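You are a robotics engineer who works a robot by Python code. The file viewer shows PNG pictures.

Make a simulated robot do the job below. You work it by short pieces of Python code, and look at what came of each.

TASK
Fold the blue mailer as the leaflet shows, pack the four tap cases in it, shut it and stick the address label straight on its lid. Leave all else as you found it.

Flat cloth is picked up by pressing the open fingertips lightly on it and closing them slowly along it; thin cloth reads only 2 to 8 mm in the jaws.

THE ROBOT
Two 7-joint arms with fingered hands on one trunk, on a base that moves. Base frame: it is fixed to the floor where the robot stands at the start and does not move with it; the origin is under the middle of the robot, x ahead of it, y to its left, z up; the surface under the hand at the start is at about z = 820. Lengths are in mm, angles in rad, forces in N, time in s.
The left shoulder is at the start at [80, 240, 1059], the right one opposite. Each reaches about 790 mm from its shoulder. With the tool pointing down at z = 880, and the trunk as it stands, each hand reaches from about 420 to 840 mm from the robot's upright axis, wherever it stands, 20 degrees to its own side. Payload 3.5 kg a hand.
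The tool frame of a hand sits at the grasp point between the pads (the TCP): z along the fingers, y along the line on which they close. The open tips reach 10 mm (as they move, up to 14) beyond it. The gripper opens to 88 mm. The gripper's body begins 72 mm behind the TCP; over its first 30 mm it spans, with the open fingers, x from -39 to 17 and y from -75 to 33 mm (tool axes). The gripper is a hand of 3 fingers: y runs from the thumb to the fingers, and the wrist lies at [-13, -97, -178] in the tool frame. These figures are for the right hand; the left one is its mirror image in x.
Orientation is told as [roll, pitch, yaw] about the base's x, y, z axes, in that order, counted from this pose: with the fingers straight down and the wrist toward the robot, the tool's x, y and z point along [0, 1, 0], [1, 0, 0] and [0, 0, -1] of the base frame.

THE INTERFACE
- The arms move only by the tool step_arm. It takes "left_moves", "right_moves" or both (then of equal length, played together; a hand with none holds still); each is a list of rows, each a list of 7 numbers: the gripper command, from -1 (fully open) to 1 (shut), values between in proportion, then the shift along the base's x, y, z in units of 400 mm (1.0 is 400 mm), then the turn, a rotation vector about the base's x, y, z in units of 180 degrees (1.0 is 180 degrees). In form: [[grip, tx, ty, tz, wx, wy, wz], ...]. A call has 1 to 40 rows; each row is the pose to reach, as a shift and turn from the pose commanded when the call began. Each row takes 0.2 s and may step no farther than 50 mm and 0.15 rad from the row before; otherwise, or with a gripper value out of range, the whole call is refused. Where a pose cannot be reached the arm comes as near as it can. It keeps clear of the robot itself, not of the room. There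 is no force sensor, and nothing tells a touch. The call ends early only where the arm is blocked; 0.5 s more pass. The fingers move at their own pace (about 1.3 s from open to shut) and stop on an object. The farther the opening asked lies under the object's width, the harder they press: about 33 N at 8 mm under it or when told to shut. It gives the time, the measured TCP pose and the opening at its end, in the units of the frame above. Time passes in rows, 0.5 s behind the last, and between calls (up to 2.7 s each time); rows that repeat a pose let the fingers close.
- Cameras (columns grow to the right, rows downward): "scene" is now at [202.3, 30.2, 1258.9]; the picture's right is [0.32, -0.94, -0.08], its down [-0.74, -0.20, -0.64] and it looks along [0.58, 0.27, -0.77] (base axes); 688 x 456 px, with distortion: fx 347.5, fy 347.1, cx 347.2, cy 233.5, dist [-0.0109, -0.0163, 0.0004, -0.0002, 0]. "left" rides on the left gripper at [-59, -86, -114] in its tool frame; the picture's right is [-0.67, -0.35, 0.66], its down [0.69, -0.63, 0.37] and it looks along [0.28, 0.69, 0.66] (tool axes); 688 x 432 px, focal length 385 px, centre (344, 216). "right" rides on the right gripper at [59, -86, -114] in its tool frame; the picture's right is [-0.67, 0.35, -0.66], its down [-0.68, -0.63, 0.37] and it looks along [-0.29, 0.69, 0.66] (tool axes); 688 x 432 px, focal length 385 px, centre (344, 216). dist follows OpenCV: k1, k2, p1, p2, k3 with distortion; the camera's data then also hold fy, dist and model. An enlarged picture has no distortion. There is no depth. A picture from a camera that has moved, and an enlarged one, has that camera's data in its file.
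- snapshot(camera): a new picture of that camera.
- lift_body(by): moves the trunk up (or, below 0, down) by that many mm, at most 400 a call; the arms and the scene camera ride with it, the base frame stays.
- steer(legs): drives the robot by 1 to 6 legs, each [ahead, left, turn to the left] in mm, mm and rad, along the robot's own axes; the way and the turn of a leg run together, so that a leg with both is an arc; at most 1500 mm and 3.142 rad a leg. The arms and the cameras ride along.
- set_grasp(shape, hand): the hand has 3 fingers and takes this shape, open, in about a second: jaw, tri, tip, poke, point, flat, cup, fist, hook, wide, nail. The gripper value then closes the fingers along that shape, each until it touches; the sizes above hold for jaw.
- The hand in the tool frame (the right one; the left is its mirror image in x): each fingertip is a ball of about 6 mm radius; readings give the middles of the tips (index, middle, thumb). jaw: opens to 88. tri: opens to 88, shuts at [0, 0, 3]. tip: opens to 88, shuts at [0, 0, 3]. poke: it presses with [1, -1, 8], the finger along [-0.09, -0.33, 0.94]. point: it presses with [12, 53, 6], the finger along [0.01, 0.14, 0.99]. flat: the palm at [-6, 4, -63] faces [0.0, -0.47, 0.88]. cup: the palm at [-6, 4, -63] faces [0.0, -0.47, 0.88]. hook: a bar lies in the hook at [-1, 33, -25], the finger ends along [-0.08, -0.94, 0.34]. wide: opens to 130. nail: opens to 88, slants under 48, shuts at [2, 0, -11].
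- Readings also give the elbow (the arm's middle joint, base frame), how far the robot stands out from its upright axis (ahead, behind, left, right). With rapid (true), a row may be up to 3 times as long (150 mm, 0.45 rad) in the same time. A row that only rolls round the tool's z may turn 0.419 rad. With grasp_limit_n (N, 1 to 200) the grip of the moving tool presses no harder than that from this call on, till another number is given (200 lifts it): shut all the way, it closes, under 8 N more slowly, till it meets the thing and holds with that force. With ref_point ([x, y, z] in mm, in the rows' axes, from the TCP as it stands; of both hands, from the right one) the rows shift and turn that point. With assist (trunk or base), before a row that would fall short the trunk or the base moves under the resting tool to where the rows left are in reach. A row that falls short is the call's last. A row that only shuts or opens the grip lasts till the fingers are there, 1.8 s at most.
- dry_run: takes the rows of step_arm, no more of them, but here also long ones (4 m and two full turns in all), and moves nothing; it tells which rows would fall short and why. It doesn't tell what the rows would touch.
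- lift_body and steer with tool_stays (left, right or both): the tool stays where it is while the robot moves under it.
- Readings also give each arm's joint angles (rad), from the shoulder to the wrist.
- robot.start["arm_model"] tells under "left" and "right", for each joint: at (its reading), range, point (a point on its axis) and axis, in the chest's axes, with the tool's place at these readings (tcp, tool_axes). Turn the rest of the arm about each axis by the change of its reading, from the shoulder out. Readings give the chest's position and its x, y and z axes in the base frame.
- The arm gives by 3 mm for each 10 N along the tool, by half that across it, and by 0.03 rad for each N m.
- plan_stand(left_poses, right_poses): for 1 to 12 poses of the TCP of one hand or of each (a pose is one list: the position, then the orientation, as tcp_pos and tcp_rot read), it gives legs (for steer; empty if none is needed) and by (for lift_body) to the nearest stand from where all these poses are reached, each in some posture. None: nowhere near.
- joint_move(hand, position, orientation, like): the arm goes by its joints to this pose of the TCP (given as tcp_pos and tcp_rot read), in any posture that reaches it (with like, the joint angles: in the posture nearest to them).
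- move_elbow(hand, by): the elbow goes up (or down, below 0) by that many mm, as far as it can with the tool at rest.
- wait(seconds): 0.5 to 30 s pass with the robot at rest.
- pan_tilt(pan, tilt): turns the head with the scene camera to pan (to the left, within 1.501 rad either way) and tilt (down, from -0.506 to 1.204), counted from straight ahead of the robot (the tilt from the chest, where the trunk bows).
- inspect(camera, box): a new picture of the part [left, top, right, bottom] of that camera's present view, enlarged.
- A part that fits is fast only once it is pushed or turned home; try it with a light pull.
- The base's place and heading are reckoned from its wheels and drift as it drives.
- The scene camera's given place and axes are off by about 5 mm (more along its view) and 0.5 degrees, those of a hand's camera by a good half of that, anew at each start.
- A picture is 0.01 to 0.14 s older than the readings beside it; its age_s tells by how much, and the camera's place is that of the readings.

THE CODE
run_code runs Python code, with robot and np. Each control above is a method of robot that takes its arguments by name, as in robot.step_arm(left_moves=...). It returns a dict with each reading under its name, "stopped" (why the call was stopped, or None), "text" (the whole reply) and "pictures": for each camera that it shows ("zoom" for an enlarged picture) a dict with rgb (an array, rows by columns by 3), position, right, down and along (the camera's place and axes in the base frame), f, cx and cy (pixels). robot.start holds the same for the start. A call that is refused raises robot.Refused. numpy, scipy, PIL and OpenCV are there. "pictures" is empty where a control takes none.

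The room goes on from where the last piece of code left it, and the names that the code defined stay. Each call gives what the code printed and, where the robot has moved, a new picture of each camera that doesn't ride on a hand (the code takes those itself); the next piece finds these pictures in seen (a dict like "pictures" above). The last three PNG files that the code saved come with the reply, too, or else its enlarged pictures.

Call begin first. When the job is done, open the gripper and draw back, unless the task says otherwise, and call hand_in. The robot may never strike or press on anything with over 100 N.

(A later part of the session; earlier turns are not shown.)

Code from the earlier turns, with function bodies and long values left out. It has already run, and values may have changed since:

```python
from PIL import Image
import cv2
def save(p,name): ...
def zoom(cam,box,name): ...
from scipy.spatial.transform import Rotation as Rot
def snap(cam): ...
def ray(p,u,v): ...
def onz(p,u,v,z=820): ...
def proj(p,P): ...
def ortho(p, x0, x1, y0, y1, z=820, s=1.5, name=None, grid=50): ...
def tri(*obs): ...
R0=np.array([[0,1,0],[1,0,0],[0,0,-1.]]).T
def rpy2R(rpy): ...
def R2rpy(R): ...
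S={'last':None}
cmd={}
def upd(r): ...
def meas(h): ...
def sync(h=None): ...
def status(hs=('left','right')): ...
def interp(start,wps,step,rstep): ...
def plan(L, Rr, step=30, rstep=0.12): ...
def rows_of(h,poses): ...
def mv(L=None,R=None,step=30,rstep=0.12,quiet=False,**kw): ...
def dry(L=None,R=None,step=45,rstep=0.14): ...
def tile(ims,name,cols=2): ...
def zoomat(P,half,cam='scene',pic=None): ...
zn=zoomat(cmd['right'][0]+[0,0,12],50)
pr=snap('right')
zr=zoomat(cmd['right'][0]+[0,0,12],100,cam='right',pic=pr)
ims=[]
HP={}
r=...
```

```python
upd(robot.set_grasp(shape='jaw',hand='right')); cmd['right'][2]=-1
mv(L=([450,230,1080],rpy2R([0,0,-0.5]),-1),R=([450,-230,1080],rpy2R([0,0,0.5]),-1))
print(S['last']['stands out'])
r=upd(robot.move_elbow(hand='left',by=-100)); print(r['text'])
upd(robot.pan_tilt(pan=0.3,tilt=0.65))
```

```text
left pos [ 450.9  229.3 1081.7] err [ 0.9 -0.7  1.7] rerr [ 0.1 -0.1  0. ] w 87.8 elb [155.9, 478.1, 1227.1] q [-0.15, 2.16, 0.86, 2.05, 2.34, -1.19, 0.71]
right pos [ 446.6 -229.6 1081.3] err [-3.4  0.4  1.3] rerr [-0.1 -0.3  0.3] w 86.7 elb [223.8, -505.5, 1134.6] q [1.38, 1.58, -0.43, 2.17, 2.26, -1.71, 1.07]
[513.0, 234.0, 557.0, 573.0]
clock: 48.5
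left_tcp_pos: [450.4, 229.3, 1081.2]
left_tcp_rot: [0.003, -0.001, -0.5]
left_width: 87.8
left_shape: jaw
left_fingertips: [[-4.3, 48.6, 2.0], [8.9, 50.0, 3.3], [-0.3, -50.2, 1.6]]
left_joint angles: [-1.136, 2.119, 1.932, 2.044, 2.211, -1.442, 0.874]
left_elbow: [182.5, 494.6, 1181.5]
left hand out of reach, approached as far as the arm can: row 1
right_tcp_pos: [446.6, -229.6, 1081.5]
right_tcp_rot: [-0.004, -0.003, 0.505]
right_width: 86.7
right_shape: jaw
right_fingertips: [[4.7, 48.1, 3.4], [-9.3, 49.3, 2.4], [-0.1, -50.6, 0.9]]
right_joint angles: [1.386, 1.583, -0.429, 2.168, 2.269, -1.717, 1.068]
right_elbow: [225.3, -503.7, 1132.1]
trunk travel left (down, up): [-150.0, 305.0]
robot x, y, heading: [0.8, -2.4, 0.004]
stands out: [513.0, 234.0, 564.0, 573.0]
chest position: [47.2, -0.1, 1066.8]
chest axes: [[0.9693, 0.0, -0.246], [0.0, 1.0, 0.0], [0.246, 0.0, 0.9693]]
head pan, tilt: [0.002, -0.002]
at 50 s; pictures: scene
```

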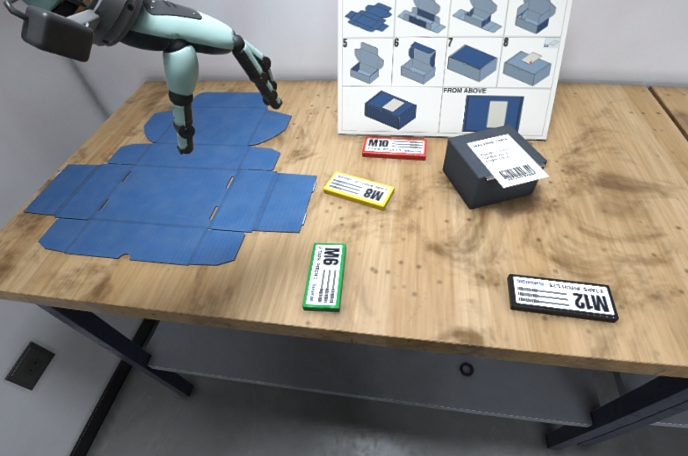

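```python
AM=robot.start['arm_model']
def chest(r=None):
    r=r or S['last']; return np.array(r['chest position'],float),np.array(r['chest axes'],float).T
def fk(h,q,ch=None,full=False):
    m=AM[h]; c,C=ch or chest()
    R=np.eye(3);t=np.zeros(3);pts=[];axs=[]
    for i in range(7):
        a=np.array(m['axis'][i]);a=a/np.linalg.norm(a);p=np.array(m['point'][i])
        pts.append(C@(R@p+t)+c);axs.append(C@R@a)
        Ri=Rot.from_rotvec(a*(q[i]-m['at'][i])).as_matrix()
        t=R@(p-Ri@p)+t;R=R@Ri
    P=C@(R@np.array(m['tcp'])+t)+c; Rt=C@R@np.array(m['tool_axes']).T
    return (P,Rt,np.array(pts),np.array(axs)) if full else (P,Rt)
def ik(h,P,Rt,q0,ch=None,it=100,margin=0.03):
    q=np.array(q0,float); rg=np.array(AM[h]['range']);lo=rg[:,0]+margin;hi=rg[:,1]-margin
    for k in range(it):
        p,R,pts,ax=fk(h,q,ch,True)
        e=np.r_[(P-p)/200,Rot.from_matrix(Rt@R.T).as_rotvec()]
        if np.linalg.norm(e)<1e-3: return q,True
        J=np.vstack([np.cross(ax,p-pts).T/200,ax.T])
        dq=J.T@np.linalg.solve(J@J.T+1e-3*np.eye(6),e)
        act=((q<=lo)&(dq<0))|((q>=hi)&(dq>0))
        if act.any():
            J[:,act]=0; dq=J.T@np.linalg.solve(J@J.T+1e-3*np.eye(6),e)
        dq*=min(1,0.4/np.abs(dq).max()); q=np.clip(q+dq,lo,hi)
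    return q,False
r=S['last']
for h in('left','right'):
    P,Rt,pts,ax=fk(h,r[h+'_joint angles'],full=True); print(P,R2rpy(Rt)*57.3,r[h+'_tcp_pos']); print(pts)
def sols(h,P,Rt,ch=None,n=30,seed=0):
    rng=np.random.default_rng(seed); rg=np.array(AM[h]['range']); out=[]
    for i in range(n):
        q0=np.array([1.0,1.2,-0.3,1.7,2.0,-1.6,0.9])+rng.normal(size=7)*0.8 if i%2 else rng.uniform(rg[:,0],rg[:,1])
        q,ok=ik(h,np.array(P,float),Rt,np.clip(q0,rg[:,0],rg[:,1]),ch,it=50)
        if ok: out.append((q,fk(h,q,ch,True)[2][3],np.minimum(q-rg[:,0],rg[:,1]-q).min()))
    return out
for q,e,m in sorted(sols('left',cmd['left'][0],cmd['left'][1]),key=lambda s:s[1][2]): print(np.round(q,2).tolist(),e,round(m,2))
```

```text
[ 446.1  229.2 1084. ] [  0.4  -0.2 -28.7] [450.4, 229.0, 1081.2]
[[  82.9  172.8 1058.5]
 [  68.1  236.8 1073.5]
 [  96.1  317.7 1102.5]
 [ 184.4  494.  1182.2]
 [ 255.2  439.3 1217. ]
 [ 366.   286.  1261.6]
 [ 395.4  270.3 1217.8]]
[ 443.8 -230.9 1082.9] [-0.3 -0.3 29. ] [446.6, -229.7, 1081.4]
[[  82.9 -173.2 1058.4]
 [ 105.7 -235.7 1068.7]
 [ 135.4 -319.9 1082.9]
 [ 225.7 -506.  1133.1]
 [ 283.3 -447.6 1182.9]
 [ 363.9 -288.6 1260.4]
 [ 393.2 -272.6 1216.7]]
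[1.22, 0.98, 0.07, 2.14, 2.68, -2.83, 1.81] [ 327.1  434.2 1014.7] 0.03
[1.22, 0.98, 0.07, 2.14, 2.68, -2.83, 1.81] [ 327.1  434.3 1014.7] 0.03
[1.21, 0.99, 0.06, 2.14, 2.64, -2.77, 1.76] [ 324.8  437.4 1017.1] 0.09
[1.21, 1.16, -0.04, 2.14, 2.4, -2.37, 1.45] [ 299.2  466.6 1045. ] 0.37
[1.23, 1.28, -0.12, 2.14, 2.33, -2.16, 1.32] [ 279.6  482.8 1067.9] 0.37
[1.23, 1.28, -0.12, 2.14, -2.31, 2.15, 2.96] [ 279.3  483.  1068.3] 0.04
[1.24, 1.33, -0.16, 2.14, 2.31, -2.07, 1.27] [ 270.9  488.5 1078.6] 0.37
[1.31, 1.48, -0.32, 2.15, 2.27, -1.84, 1.14] [ 245.2  500.3 1111.4] 0.37
[1.31, 1.49, -0.33, 2.15, 2.27, -1.84, 1.13] [ 244.5  500.5 1112.4] 0.37
[1.36, 1.54, -0.41, 2.15, 2.26, -1.76, 1.09] [ 234.9  503.  1125.2] 0.36
[1.44, 1.6, -0.52, 2.15, 2.25, -1.67, 1.04] [ 224.7  504.5 1139.5] 0.36
[2.32, -0.36, 1.57, 2.18, 0.5, 2.83, 0.19] [ 315.4   24.6 1156.3] 0.03
[2.32, -0.36, 1.57, 2.18, 0.5, 2.83, 0.19] [ 315.3   24.6 1156.4] 0.04
[1.59, 1.66, -0.71, 2.16, 2.24, -1.57, 0.98] [ 212.   504.8 1157.7] 0.35
[2.21, 1.74, -1.44, 2.18, 2.22, -1.36, 0.87] [ 187.4  499.7 1196. ] 0.33
[0.02, 2.21, 0.65, 2.05, 2.38, -1.1, 0.64] [ 150.6  471.1 1241.9] 0.35
[0.2, 2.31, 0.41, 2.07, 2.47, -0.98, 0.52] [ 137.1  454.  1265.8] 0.25
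[0.22, 2.33, 0.38, 2.07, 2.48, -0.96, 0.49] [ 134.9  450.8 1269.6] 0.24
[0.27, 2.38, 0.3, 2.07, 2.54, -0.91, 0.43] [ 129.1  440.8 1280.4] 0.18
[0.29, 2.42, 0.26, 2.07, 2.57, -0.87, 0.38] [ 125.5  433.8 1287.2] 0.15
[2.93, -0.15, 2.27, 2.17, -1.11, -1.73, -1.19] [ 225.4   42.7 1294.8] 0.03
at 50 s; pictures: none, as the robot has not moved
```

```python
r=upd(robot.joint_move(hand='left',position=[450,230,1080],orientation=[0,0,-0.5],like=[1.24,1.33,-0.16,2.14,2.31,-2.07,1.27])); print(r['left_joint angles'],r['stopped'])
r=upd(robot.lift_body(by=100)); print(r['text'])
TH=np.radians(7.7)
r=upd(robot.steer(legs=[[0,0,TH-0.004],[0,322,0]])); print(r['text'])
sync()
upd(robot.pan_tilt(pan=0.2,tilt=0.75))
```

```text
[1.265, 1.433, -0.267, 2.155, 2.267, -1.906, 1.178] None
clock: 55.5
left_tcp_pos: [450.5, 229.1, 1179.3]
left_tcp_rot: [-0.001, -0.003, -0.501]
left_width: 87.8
left_shape: jaw
left_fingertips: [[-4.3, 48.6, 2.0], [8.9, 50.0, 3.3], [-0.3, -50.2, 1.6]]
left_joint angles: [1.379, 1.489, -0.689, 2.056, 2.136, -1.588, 0.951]
left_elbow: [203.5, 496.2, 1253.2]
right_tcp_pos: [448.3, -230.8, 1178.3]
right_tcp_rot: [-0.006, -0.005, 0.498]
right_width: 86.7
right_shape: jaw
right_fingertips: [[4.7, 48.1, 3.4], [-9.3, 49.3, 2.4], [-0.1, -50.6, 0.9]]
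right_joint angles: [1.382, 1.504, -0.698, 2.07, 2.133, -1.576, 0.953]
right_elbow: [199.3, -498.4, 1255.1]
trunk travel left (down, up): [-255.0, 199.0]
robot x, y, heading: [0.8, -2.4, 0.004]
stands out: [515.0, 230.0, 564.0, 565.0]
chest position: [5.3, -0.3, 1179.3]
chest axes: [[0.994, 0.0, -0.109], [0.0, 1.0, 0.0], [0.109, 0.0, 0.994]]
head pan, tilt: [0.3, 0.649]
clock: 58.1
left_tcp_pos: [370.1, 608.6, 1179.7]
left_tcp_rot: [-0.003, -0.003, -0.363]
left_width: 87.8
left_shape: jaw
left_fingertips: [[-4.3, 48.6, 2.0], [8.9, 50.0, 3.3], [-0.3, -50.2, 1.6]]
left_joint angles: [1.391, 1.484, -0.695, 2.058, 2.142, -1.599, 0.965]
left_elbow: [91.8, 837.5, 1256.2]
right_tcp_pos: [430.5, 153.0, 1181.1]
right_tcp_rot: [-0.005, -0.004, 0.632]
right_width: 86.7
right_shape: jaw
right_fingertips: [[4.7, 48.1, 3.4], [-9.3, 49.3, 2.4], [-0.1, -50.6, 0.9]]
right_joint angles: [1.379, 1.511, -0.695, 2.068, 2.14, -1.574, 0.946]
right_elbow: [218.9, -150.0, 1255.7]
trunk travel left (down, up): [-255.0, 199.0]
robot x, y, heading: [-42.9, 317.4, 0.138]
stands out: [513.0, 245.0, 569.0, 559.0]
chest position: [-39.9, 323.6, 1179.2]
chest axes: [[0.9849, 0.1346, -0.1087], [-0.1359, 0.9907, -0.0048], [0.107, 0.0195, 0.9941]]
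head pan, tilt: [0.3, 0.649]
at 59 s; pictures: scene
```

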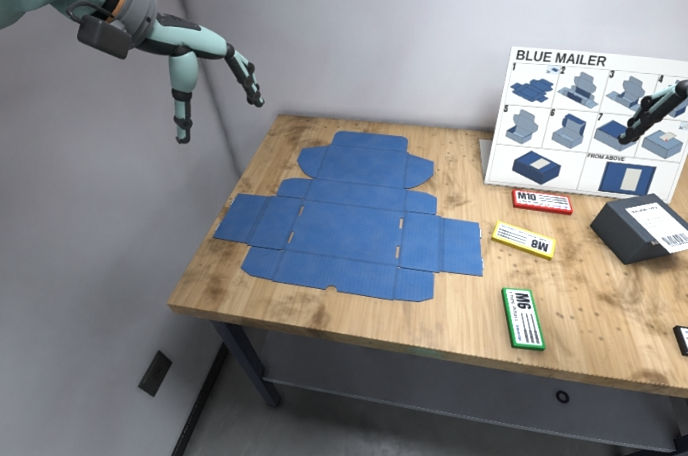

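```python
def Rz(a): return Rot.from_euler('z',a).as_matrix()
def Rx(a): return Rot.from_euler('x',a).as_matrix()
def Ry(a): return Rot.from_euler('y',a).as_matrix()
B={'o':np.array([550,525,820.]),'a':np.radians(7.7)}
def W(x,y=None,z=None):
    v=np.array(x,float) if y is None else np.array([x,y,z],float)
    return B['o']+v@Rz(B['a']).T
def Wi(P): return (np.array(P,float)-B['o'])@Rz(B['a'])
def orthoB(p,x0,x1,y0,y1,z=0,s=1.5,name=None,grid=50):
    H=int((x1-x0)*s);Wd=int((y1-y0)*s)
    X,Y=np.meshgrid(x1-np.arange(H)/s,y1-np.arange(Wd)/s,indexing='ij')
    uv=proj(p,W(np.stack([X.ravel(),Y.ravel(),np.full(X.size,z)],1))).astype(np.float32)
    im=np.ascontiguousarray(cv2.remap(np.asarray(p['rgb']).astype(np.uint8),uv[:,0].reshape(H,Wd),uv[:,1].reshape(H,Wd),cv2.INTER_CUBIC))
    if grid:
        for x in range(int(np.ceil(x0/grid)*grid),int(x1),grid):
            r=int((x1-x)*s); cv2.putText(im,str(x),(2,r+4),0,0.35,(255,255,0),1)
            for y in range(int(np.ceil(y0/grid)*grid),int(y1),grid):
                cv2.circle(im,(int((y1-y)*s),r),1,(255,0,0),-1)
        for y in range(int(np.ceil(y0/grid)*grid),int(y1),grid):
            c=int((y1-y)*s); cv2.putText(im,str(y),(c-10,12),0,0.35,(255,255,0),1)
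    if name: Image.fromarray(im).save(name)
    return im
z2=zoom('scene',[205,120,495,312],'a.png')
orthoB(z2,-200,420,-320,320,z=2,s=1.8,name='b.png')
z3=zoom('scene',[385,200,495,285],'c.png')
```

```text
at 59 s; pictures: a.png, b.png, c.png
```

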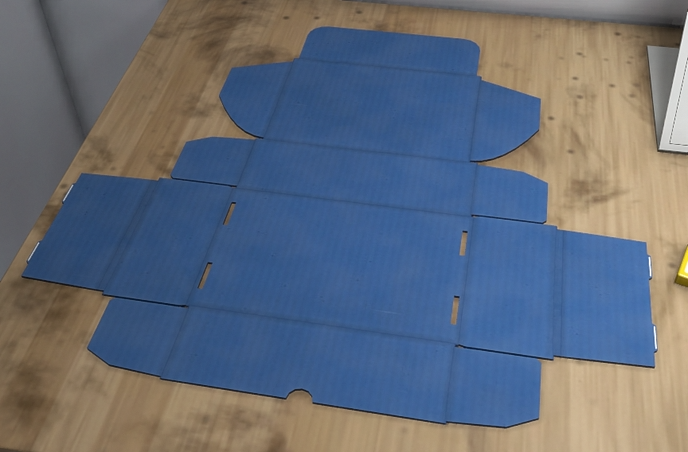

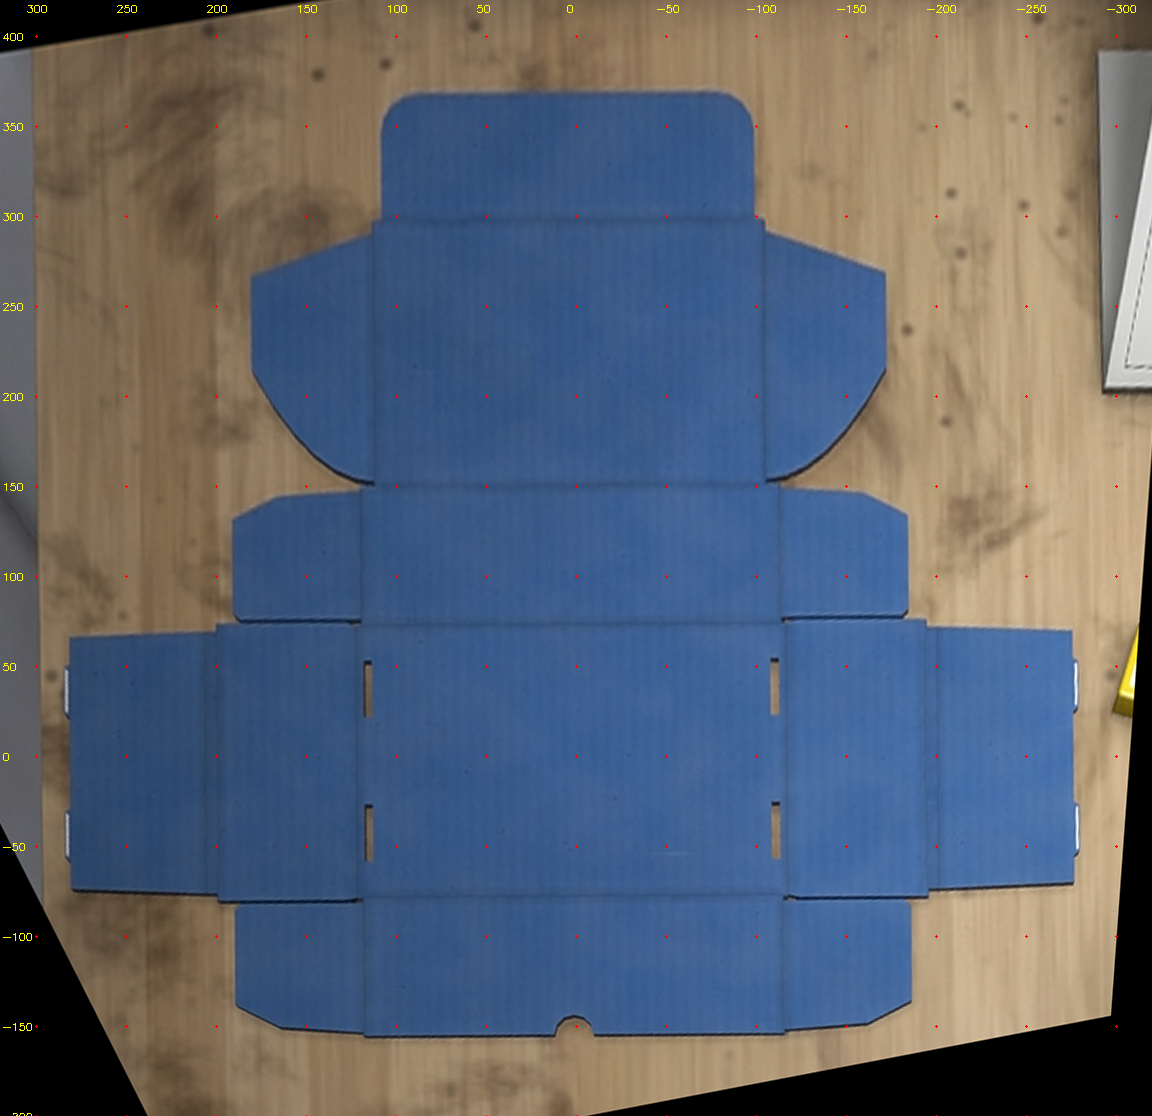

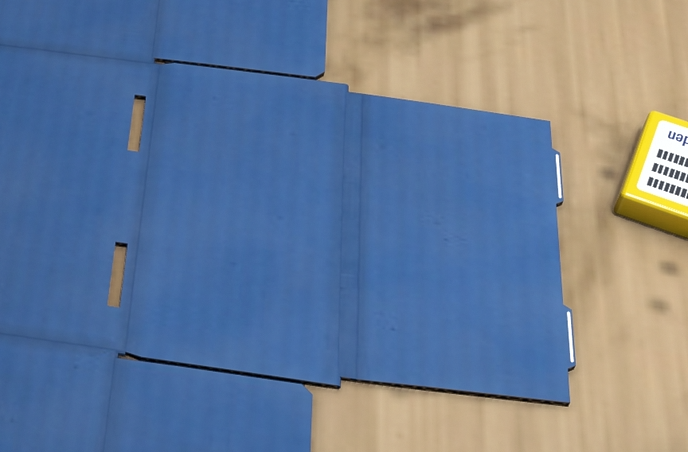

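```python
B['o']=W(-2,3,0); B['a']=np.radians(7.9)
d2r=np.radians
def O(yaw=0,pitch=0,roll=0):
    return Rz(B['a']+d2r(yaw))@Ry(d2r(pitch))@Rx(d2r(roll))@R0
def at(P,R,pt=(0,0,0),g=None):
    return (W(P)-R@np.array(pt,float),R,g)
def tips(h):
    p,R=meas(h); return Wi(p+np.array(S['last'][h+'_fingertips'])@R.T)
def st(hs=('left','right')):
    r=S['last']
    for h in hs:
        p,R=meas(h); e=Rot.from_matrix(R@cmd[h][1].T).as_rotvec()@Rz(B['a'])
        print(h[0].upper(),'B',Wi(p),'err',Wi(p)-Wi(cmd[h][0]),'rerr',np.degrees(e),'w',r[h+'_width'],'tips',np.round(tips(h),1).tolist(),'elbB',Wi(r[h+'_elbow']).round(0),'q',np.round(r[h+'_joint angles'],2).tolist())
    if r.get('stopped'): print('STOPPED',r['stopped'])
status=st
dry(L=at([15,50,60],O(-60)),R=at([-160,-60,60],O(0)))
```

```text
every row is in reach
left fingertips at the last pose, as now bent (base frame): [[583.0, 535.0, 878.0], [595.0, 543.0, 877.0], [526.0, 616.0, 879.0]]
right fingertips at the last pose, as now bent (base frame): [[445.0, 455.0, 876.0], [449.0, 441.0, 876.0], [349.0, 436.0, 878.0]]
at 59 s; pictures: scene
```

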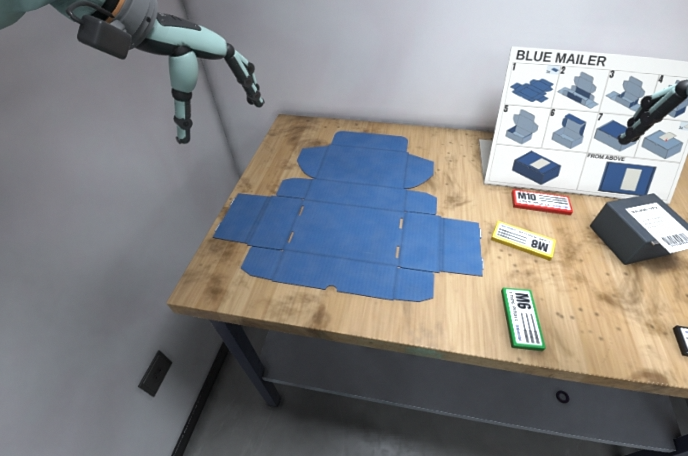

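```python
upd(robot.set_grasp(shape='nail',hand='right'))
mv(L=at([15,50,40],O(-60)),R=at([-150,-70,50],O(0),g=0.0))
for z in (20,14,12,10,8,6):
    mv(L=at([15,50,z],O(-60)),step=10)
```

```text
L B [15.9 47.6 39.9] err [ 0.9 -2.4 -0.1] rerr [-0.1 -0.1 -0.3] w 87.8 tips [[36.2, 3.2, 38.0], [48.4, 8.6, 36.8], [-9.3, 91.0, 38.1]] elbB [-302.  220.  242.] q [1.07, 0.63, -0.75, 0.96, 1.83, -1.23, -0.46]
R B [-149.1  -72.6   48.2] err [ 0.9 -2.6 -1.8] rerr [ 0.1 -0.1  0. ] w 43.2 tips [[-120.5, -72.7, 58.7], [-152.5, -80.3, 89.0], [-178.4, -73.0, 59.0]] elbB [-271. -372.  264.] q [1.31, 0.35, -1.38, 1.69, 1.14, -1.84, 2.23]
L B [16.  47.7 20.5] err [ 1.  -2.3  0.5] rerr [-0.1 -0.1 -0.3] w 87.8 tips [[36.4, 3.4, 18.6], [48.5, 8.7, 17.4], [-9.2, 91.2, 18.7]] elbB [-301.  215.  239.] q [1.05, 0.6, -0.74, 0.91, 1.82, -1.2, -0.51]
L B [16.2 46.6 14.2] err [ 1.2 -3.4  0.2] rerr [-0.1 -0.1 -0.3] w 87.8 tips [[36.6, 2.3, 12.3], [48.8, 7.6, 11.1], [-8.9, 90.0, 12.4]] elbB [-299.  210.  232.] q [1.05, 0.59, -0.74, 0.88, 1.82, -1.19, -0.53]
L B [17.4 46.9 13. ] err [ 2.4 -3.1  1. ] rerr [-0.2 -0.2 -0.3] w 87.6 tips [[37.8, 2.6, 11.2], [49.9, 7.9, 10.0], [-7.7, 90.4, 11.1]] elbB [-301.  214.  235.] q [1.05, 0.58, -0.74, 0.87, 1.82, -1.19, -0.54]
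L B [17.1 47.1 12.6] err [ 2.1 -2.9  2.6] rerr [-0.3 -0.4 -0.2] w 87.6 tips [[37.6, 2.8, 11.0], [49.7, 8.1, 9.7], [-8.1, 90.5, 10.6]] elbB [-301.  210.  234.] q [1.05, 0.58, -0.74, 0.87, 1.82, -1.18, -0.55]
L B [16.5 48.6 12.4] err [ 1.5 -1.4  4.4] rerr [-0.7 -0.6 -0.2] w 87.8 tips [[37.0, 4.3, 11.1], [49.2, 9.6, 9.9], [-8.7, 92.0, 10.0]] elbB [-298.  210.  233.] q [1.05, 0.58, -0.74, 0.86, 1.82, -1.18, -0.56]
L B [16.3 48.3 11.9] err [ 1.3 -1.7  5.9] rerr [-0.6 -0.8 -0. ] w 87.1 tips [[36.8, 4.0, 10.7], [49.0, 9.4, 9.5], [-9.0, 91.6, 9.5]] elbB [-298.  209.  231.] q [1.04, 0.58, -0.73, 0.86, 1.82, -1.18, -0.56]
at 68 s; pictures: scene
```

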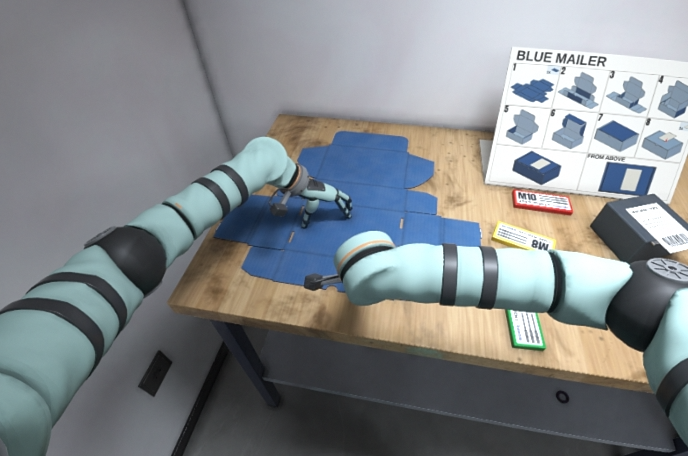

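```python
B['o'][2]=821.7
mv(L=at([15,50,7.5],O(-60)),step=10)
TN=np.array([0.5,-29,-11.])
Rn=O(0,-6)
for z in (20,12,10,8,6,4):
    mv(R=at([-168,-60,z],Rn,TN),step=10)
pr=snap('right'); pl=snap('left')
tile([pr['rgb'],zoomat(W(-160,-60,3),80,'right',pr)['rgb'],pl['rgb'],zoomat(W(-160,-60,3),80,'left',pl)['rgb']],'a.png')
```

```text
L B [17.1 47.3 10.6] err [ 2.1 -2.7  3.1] rerr [-0.6 -0.6 -0.2] w 87.7 tips [[37.6, 3.0, 9.3], [50.3, 8.0, 7.3], [-8.1, 90.7, 8.2]] elbB [-301.  210.  230.] q [1.04, 0.58, -0.74, 0.87, 1.82, -1.18, -0.55]
R B [-136.8  -63.9   12.3] err [ 1.2 -3.4  0.2] rerr [-0.1  0.2 -0. ] w 43.2 tips [[-109.4, -64.0, 25.6], [-144.3, -71.4, 52.6], [-167.0, -64.3, 20.1]] elbB [-278. -358.  240.] q [1.26, 0.28, -1.45, 1.59, 0.94, -1.76, 2.24]
R B [-137.5  -63.9    2.2] err [ 0.5 -3.4 -1.9] rerr [-0.1  0.2 -0. ] w 43.2 tips [[-110.1, -64.0, 15.5], [-145.0, -71.4, 42.5], [-167.7, -64.3, 10.0]] elbB [-279. -357.  238.] q [1.25, 0.27, -1.46, 1.57, 0.92, -1.74, 2.24]
R B [-138.6  -63.9   -0.4] err [-0.6 -3.4 -2.5] rerr [-0.1  0.2 -0. ] w 43.2 tips [[-111.2, -63.9, 12.9], [-146.1, -71.4, 39.9], [-168.8, -64.2, 7.4]] elbB [-276. -353.  234.] q [1.24, 0.27, -1.46, 1.56, 0.91, -1.73, 2.23]
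R B [-136.1  -63.8   -1.3] err [ 1.9 -3.3 -1.4] rerr [-0.1  0.3 -0. ] w 43.2 tips [[-108.7, -63.9, 12.0], [-143.5, -71.3, 39.0], [-166.3, -64.2, 6.6]] elbB [-279. -355.  235.] q [1.24, 0.27, -1.46, 1.56, 0.91, -1.72, 2.23]
R B [-137.4  -63.1   -3. ] err [ 0.6 -2.6 -1.1] rerr [-0.1  0.3 -0. ] w 43.2 tips [[-110.0, -63.2, 10.3], [-144.8, -70.6, 37.3], [-167.6, -63.5, 4.9]] elbB [-280. -354.  232.] q [1.24, 0.26, -1.46, 1.56, 0.9, -1.72, 2.23]
R B [-137.7  -63.3   -3.4] err [ 0.3 -2.8  0.5] rerr [-0.   0.3  0. ] w 43.2 tips [[-110.3, -63.4, 9.9], [-145.1, -70.9, 36.9], [-167.3, -63.2, 4.4]] elbB [-280. -354.  232.] q [1.24, 0.26, -1.46, 1.55, 0.9, -1.72, 2.23]
at 73 s; pictures: scene, a.png
```

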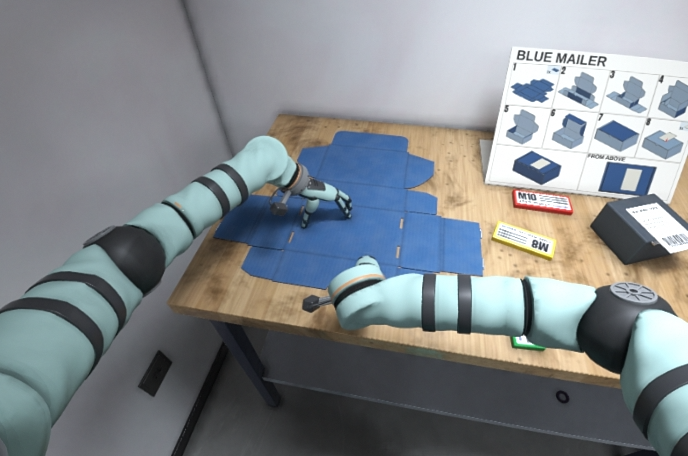

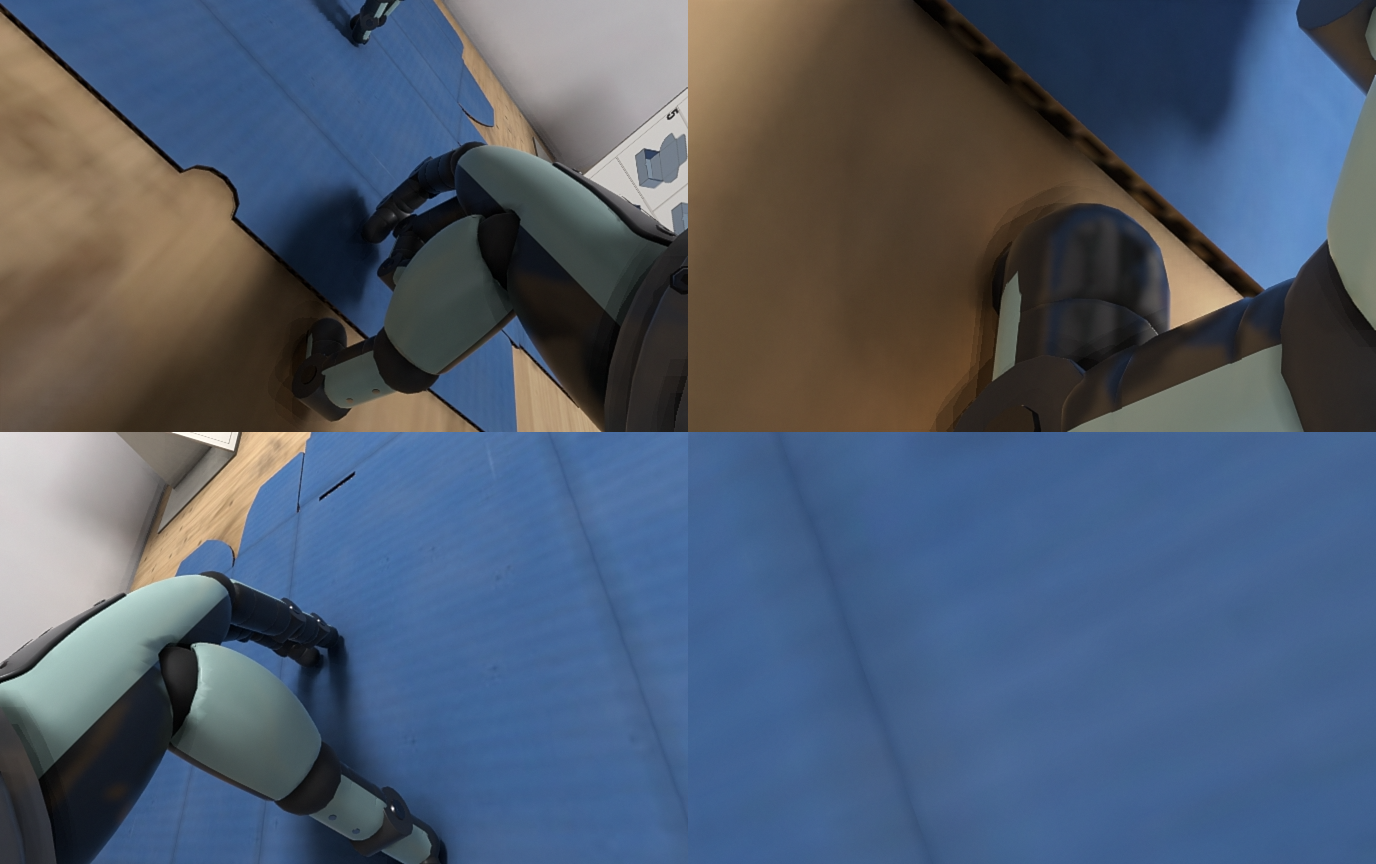

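```python
print([Wi(onz(pr,u,v,821.7-3)) for u,v in ((100,93),(240,224),(365,337))], proj(pr,W(tips('right')[2])))
ims=[]
for x in (-161,-158,-155,-152):
    mv(R=at([x,-60,3.5],Rn,TN),step=3)
    ims.append(robot.inspect(camera='right',box=[260,280,400,368])['pictures']['zoom']['rgb'])
tile(ims,'a.png')
```

```text
[array([-145. ,   37.9,   -3. ]), array([-145.8,  -20.4,   -3. ]), array([-145.3,  -87.1,   -3. ])] [[317.5 343.8]]
R B [-130.4  -63.5   -2.8] err [ 0.6 -3.   1.6] rerr [-0.1  0.2  0.1] w 43.2 tips [[-103.0, -63.5, 10.6], [-137.9, -71.0, 37.5], [-160.4, -63.9, 4.4]] elbB [-279. -355.  235.] q [1.24, 0.26, -1.46, 1.52, 0.89, -1.69, 2.21]
R B [-127.3  -63.4   -4.1] err [ 0.7 -2.9  0.3] rerr [-0.1  0.2  0.1] w 43.4 tips [[-100.0, -63.5, 9.3], [-134.9, -70.9, 36.2], [-156.0, -61.7, 4.7]] elbB [-279. -354.  234.] q [1.25, 0.26, -1.46, 1.52, 0.89, -1.68, 2.2]
R B [-125.   -63.9   -3.2] err [ 0.  -3.4  1.2] rerr [-0.1  0.2  0.1] w 43.9 tips [[-97.6, -64.0, 10.2], [-132.5, -71.5, 37.1], [-154.2, -63.3, 5.0]] elbB [-277. -352.  238.] q [1.25, 0.26, -1.46, 1.51, 0.89, -1.67, 2.19]
R B [-122.5  -63.4   -2.6] err [-0.5 -2.9  1.8] rerr [-0.   0.2  0.1] w 43.9 tips [[-95.1, -63.4, 10.8], [-130.0, -71.0, 37.6], [-153.8, -64.4, 5.7]] elbB [-278. -354.  236.] q [1.25, 0.26, -1.46, 1.5, 0.89, -1.66, 2.18]
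at 76 s; pictures: scene, a.png
```

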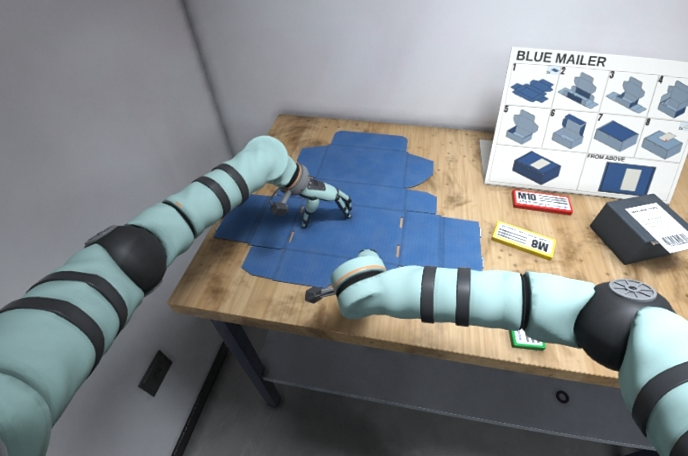

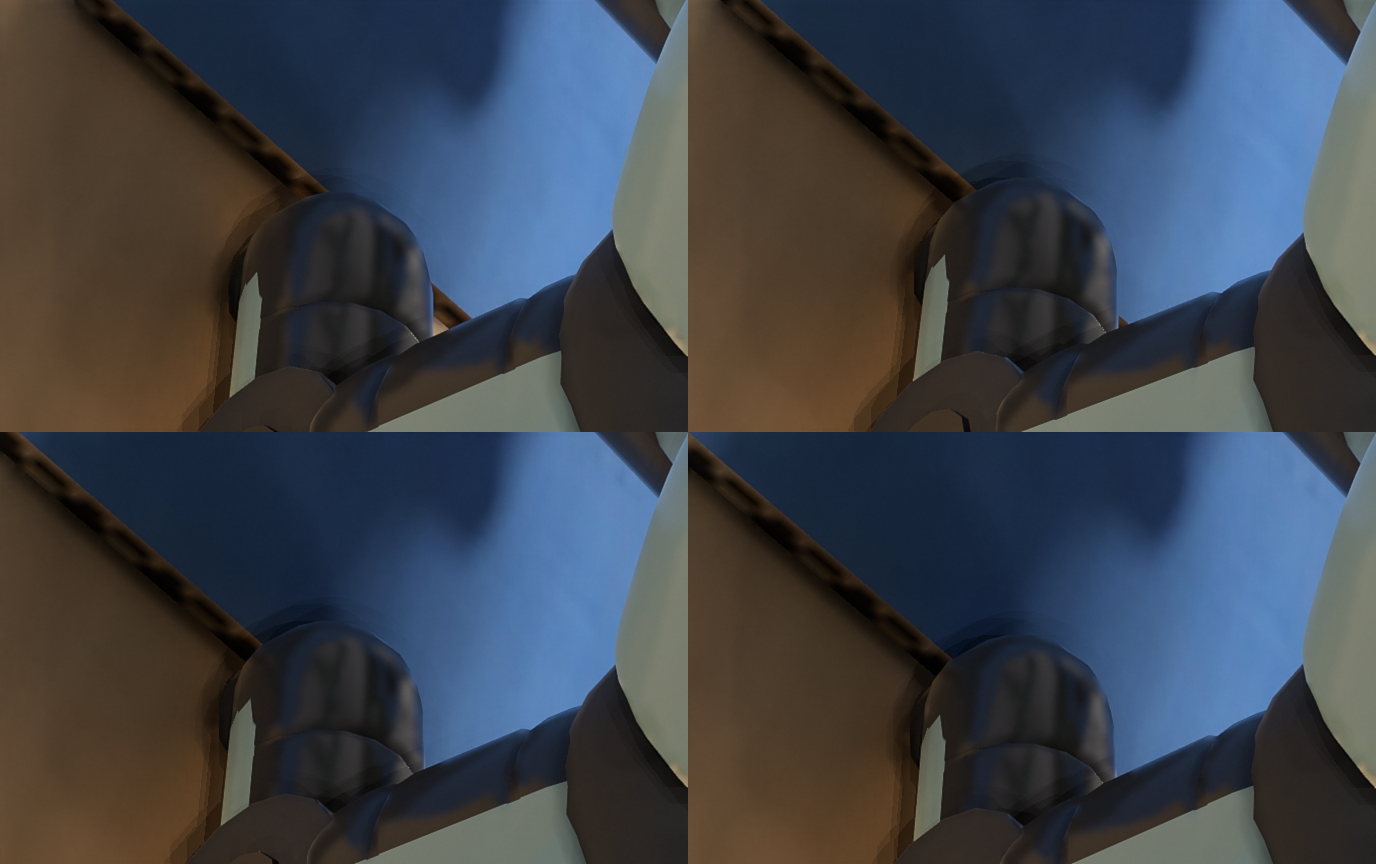

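```python
wp=[at([-150,-60,3.5],Rn,TN)]
for th in (2,4,7,11,15):
    t=d2r(th); wp.append(at([-73-77*np.cos(t),-60,3.5+77*np.sin(t)],Rn,TN))
mv(R=wp,step=8)
pr=snap('right'); pl=snap('left')
tile([pr['rgb'],robot.inspect(camera='right',box=[260,280,400,368])['pictures']['zoom']['rgb']],'a.png')
```

```text
R B [-117.   -63.4   14.5] err [ 0.3 -2.9 -1. ] rerr [-0.1 -0.   0. ] w 43.5 tips [[-89.7, -63.5, 27.9], [-124.7, -71.0, 54.7], [-146.3, -61.3, 23.5]] elbB [-273. -356.  248.] q [1.28, 0.28, -1.44, 1.53, 0.93, -1.68, 2.18]
at 77 s; pictures: scene, a.png
```

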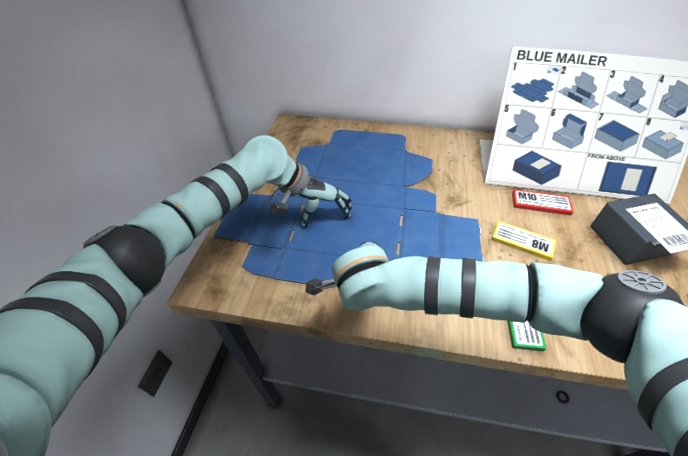

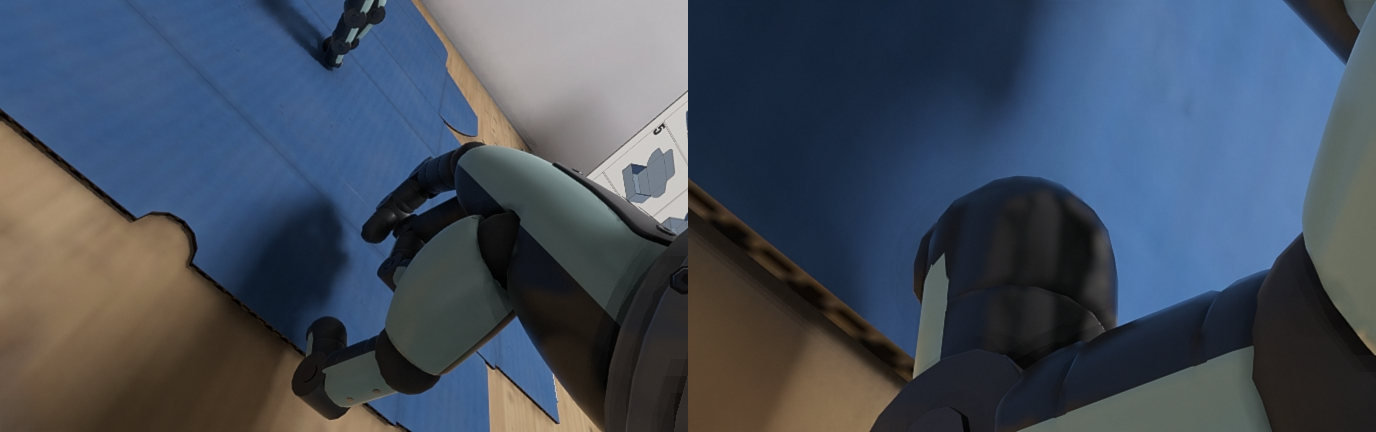

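```python
z2=zoom('scene',[205,120,495,312],'a.png')
z3=zoom('scene',[232,235,322,295],'b.png')
tile([pl['rgb']],'c.png',1)
print([Wi(onz(pr,u,v,821.7-3)) for u,v in ((10,122),(130,220),(195,267),(300,355),(400,430))])
```

```text
[array([-139.1,   46.8,   -3. ]), array([-138.8,    4.3,   -3. ]), array([-136.8,  -21.4,   -3. ]), array([-137. ,  -73.8,   -3. ]), array([-134. , -134.8,   -3. ])]
at 77 s; pictures: a.png, b.png, c.png
```

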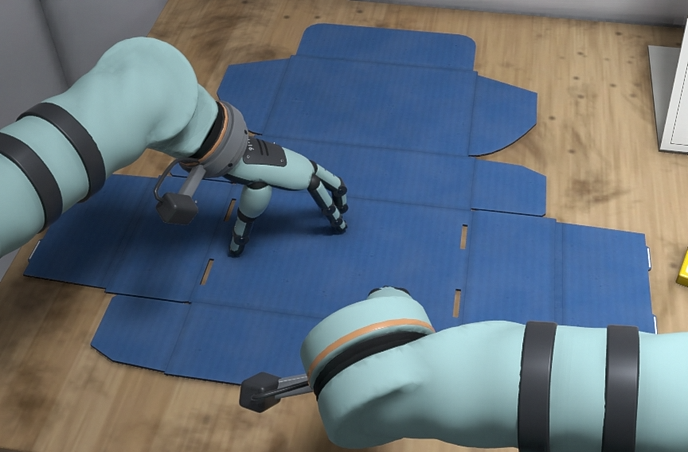

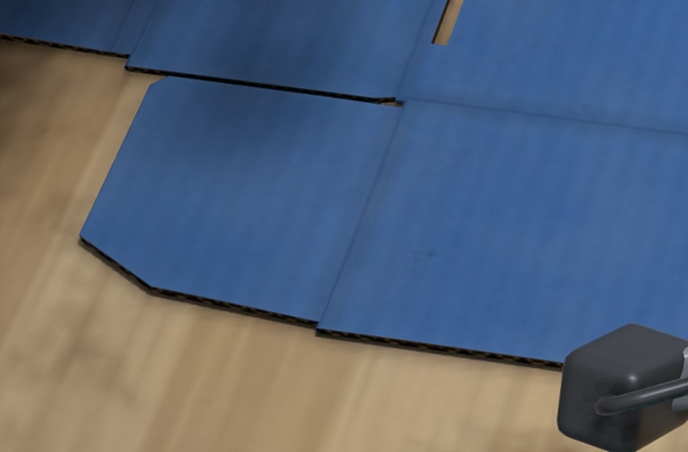

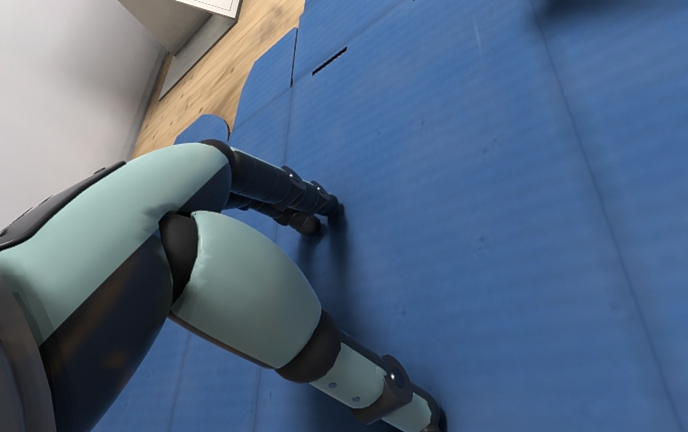

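```python
mv(L=[at([15,50,35],O(-60)),at([5,10,35],O(-70)),at([5,10,12],O(-70))],R=[at([-165,-60,30],Rn,TN),at([-165,-25,30],O(0,-2),TN),at([-163,-25,10],O(0,-2),TN)],quiet=True)
Rn=O(0,-2)
mv(L=at([5,10,4],O(-70)),R=at([-160,-25,3.5],Rn,TN),step=4)
ims=[]
for x in (-150,-147,-144,-141):
    mv(R=at([x,-25,3.5],Rn,TN),step=3)
    ims.append(robot.inspect(camera='right',box=[260,280,400,368])['pictures']['zoom']['rgb'])
tile(ims,'a.png')
```

```text
L B [5.4 6.6 9.1] err [ 0.4 -3.4  5.1] rerr [-0.9 -0.7 -0.2] w 87.0 tips [[17.9, -40.6, 8.0], [31.1, -36.3, 6.8], [-11.8, 53.7, 6.5]] elbB [-291.  182.  234.] q [1.08, 0.49, -0.72, 0.79, 1.87, -1.27, -0.68]
R B [-130.8  -28.3   -4.2] err [-0.2 -2.8  2.3] rerr [ 0.1 -0.5 -0. ] w 44.0 tips [[-104.9, -28.0, 8.1], [-136.0, -35.9, 36.4], [-160.1, -26.7, 6.6]] elbB [-282. -316.  235.] q [1.27, 0.15, -1.43, 1.37, 0.95, -1.65, 2.13]
R B [-122.   -28.    -4.7] err [-1.4 -2.5  1.8] rerr [ 0.2 -0.5  0. ] w 42.6 tips [[-95.1, -26.8, 7.8], [-127.2, -35.7, 35.9], [-152.0, -27.8, 6.0]] elbB [-285. -317.  243.] q [1.29, 0.14, -1.44, 1.33, 0.96, -1.6, 2.11]
R B [-119.4  -27.2   -3.3] err [-1.7 -1.7  3.2] rerr [ 0.2 -0.6  0.1] w 44.0 tips [[-91.8, -26.8, 7.4], [-124.6, -34.9, 37.3], [-149.1, -27.7, 6.5]] elbB [-285. -317.  243.] q [1.3, 0.14, -1.44, 1.32, 0.96, -1.59, 2.1]
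R B [-116.4  -28.5   -3. ] err [-1.8 -3.   3.5] rerr [ 0.2 -0.5  0.2] w 48.6 tips [[-86.9, -28.3, 8.1], [-121.6, -36.2, 37.6], [-147.1, -26.8, 6.6]] elbB [-282. -315.  244.] q [1.3, 0.14, -1.44, 1.31, 0.96, -1.58, 2.09]
R B [-113.9  -28.    -3.2] err [-2.3 -2.5  3.3] rerr [ 0.2 -0.2  0. ] w 43.0 tips [[-86.6, -28.3, 9.1], [-118.9, -36.4, 39.1], [-144.5, -26.2, 6.6]] elbB [-283. -314.  243.] q [1.3, 0.14, -1.43, 1.3, 0.96, -1.57, 2.07]
at 83 s; pictures: scene, a.png
```

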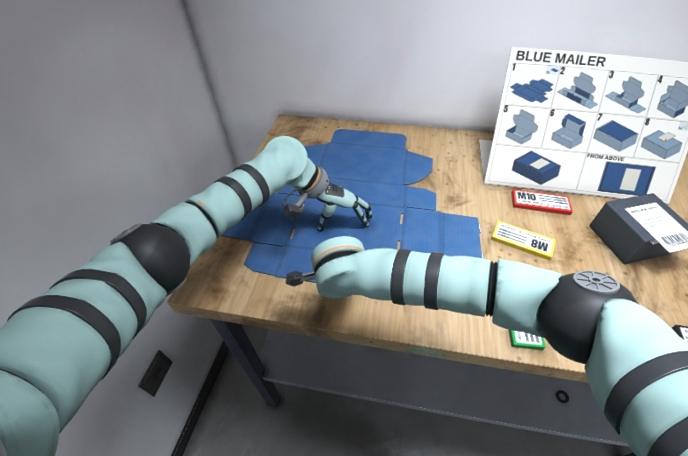

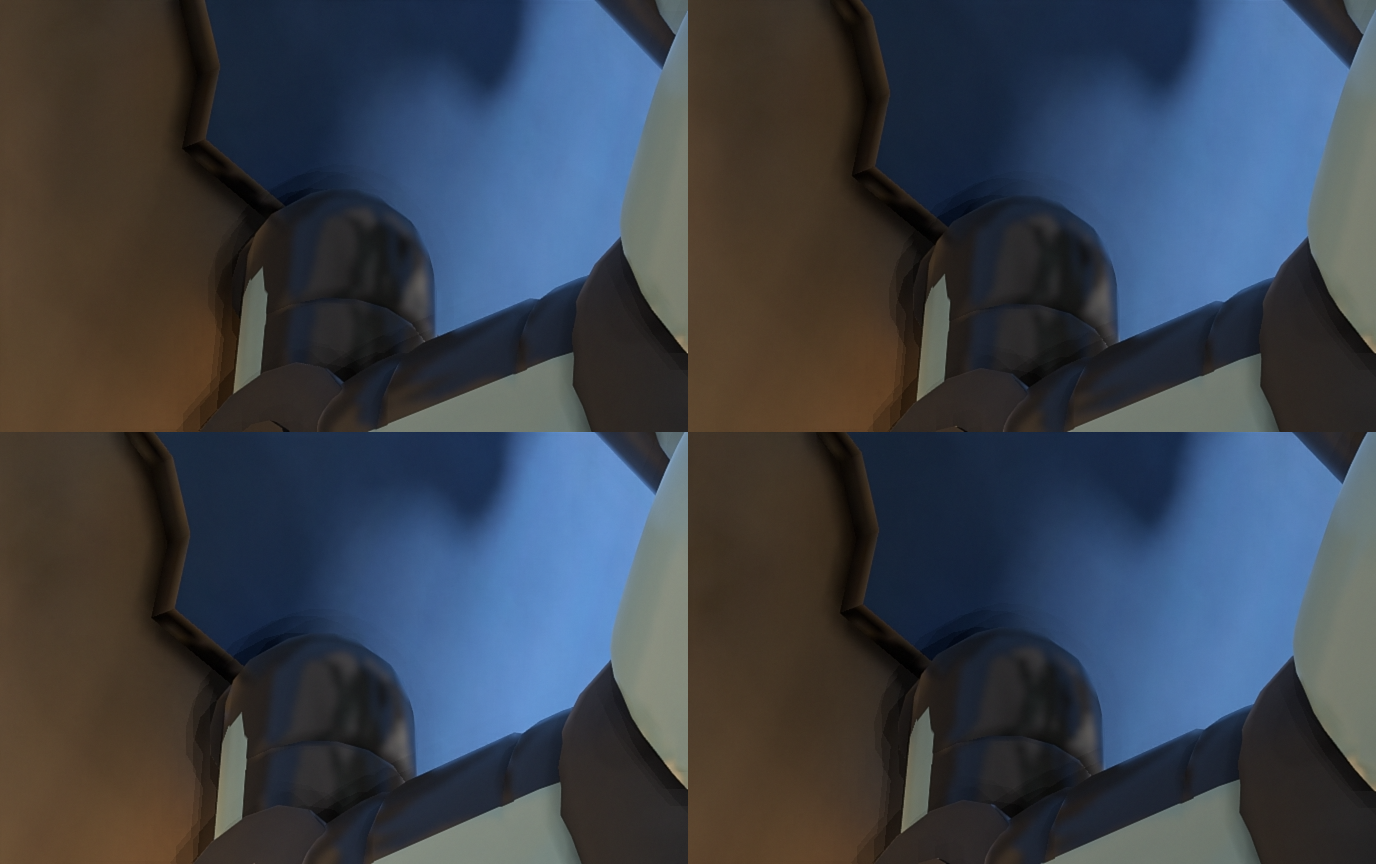

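```python
st(['left'])
ims=[]
for z in (8,11,15,20):
    mv(R=at([-141+(z>12)*(z-12)*0.2,-25,z],Rn,TN),step=2)
    ims.append(robot.inspect(camera='right',box=[260,280,400,368])['pictures']['zoom']['rgb'])
tile(ims,'a.png')
st(['left'])
```

```text
L B [7.6 5.6 8.6] err [ 2.6 -4.4  4.6] rerr [-0.9 -0.6 -0.1] w 83.4 tips [[20.1, -41.6, 7.5], [34.9, -41.0, 6.6], [-10.1, 53.2, 6.3]] elbB [-292.  181.  228.] q [1.09, 0.49, -0.72, 0.79, 1.87, -1.27, -0.69]
R B [-112.2  -27.7   -2.2] err [-0.6 -2.2 -0.2] rerr [ 0.2  0.1 -0. ] w 44.6 tips [[-84.6, -28.0, 9.0], [-116.6, -36.5, 37.8], [-142.7, -26.0, 7.7]] elbB [-282. -313.  242.] q [1.3, 0.14, -1.43, 1.3, 0.97, -1.58, 2.08]
R B [-113.7  -29.    -0.9] err [-2.  -3.5 -1.9] rerr [ 0.1 -0.1 -0. ] w 43.7 tips [[-86.1, -28.5, 10.8], [-118.3, -36.4, 38.1], [-141.7, -29.3, 9.3]] elbB [-281. -315.  244.] q [1.3, 0.14, -1.43, 1.31, 0.97, -1.59, 2.08]
R B [-113.1  -28.9    1.3] err [-2.  -3.4 -3.7] rerr [ 0.1 -0.1 -0. ] w 44.0 tips [[-85.5, -28.5, 13.0], [-117.7, -36.4, 40.3], [-142.3, -28.9, 12.2]] elbB [-280. -317.  245.] q [1.31, 0.15, -1.42, 1.32, 0.98, -1.6, 2.08]
R B [-109.3  -28.5    8.8] err [ 0.8 -3.  -1.2] rerr [-0.  -0.2 -0.2] w 43.7 tips [[-81.7, -28.0, 20.6], [-114.0, -35.8, 47.9], [-138.5, -28.4, 19.6]] elbB [-277. -316.  247.] q [1.32, 0.16, -1.41, 1.32, 0.99, -1.61, 2.07]
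L B [ 6.7  7.2 10.5] err [ 1.7 -2.8  6.5] rerr [-0.8 -0.7  0.1] w 82.5 tips [[19.4, -39.9, 9.3], [32.5, -36.4, 8.9], [-10.3, 53.8, 8.7]] elbB [-289.  184.  230.] q [1.08, 0.5, -0.72, 0.81, 1.86, -1.27, -0.67]
at 88 s; pictures: scene, a.png
```

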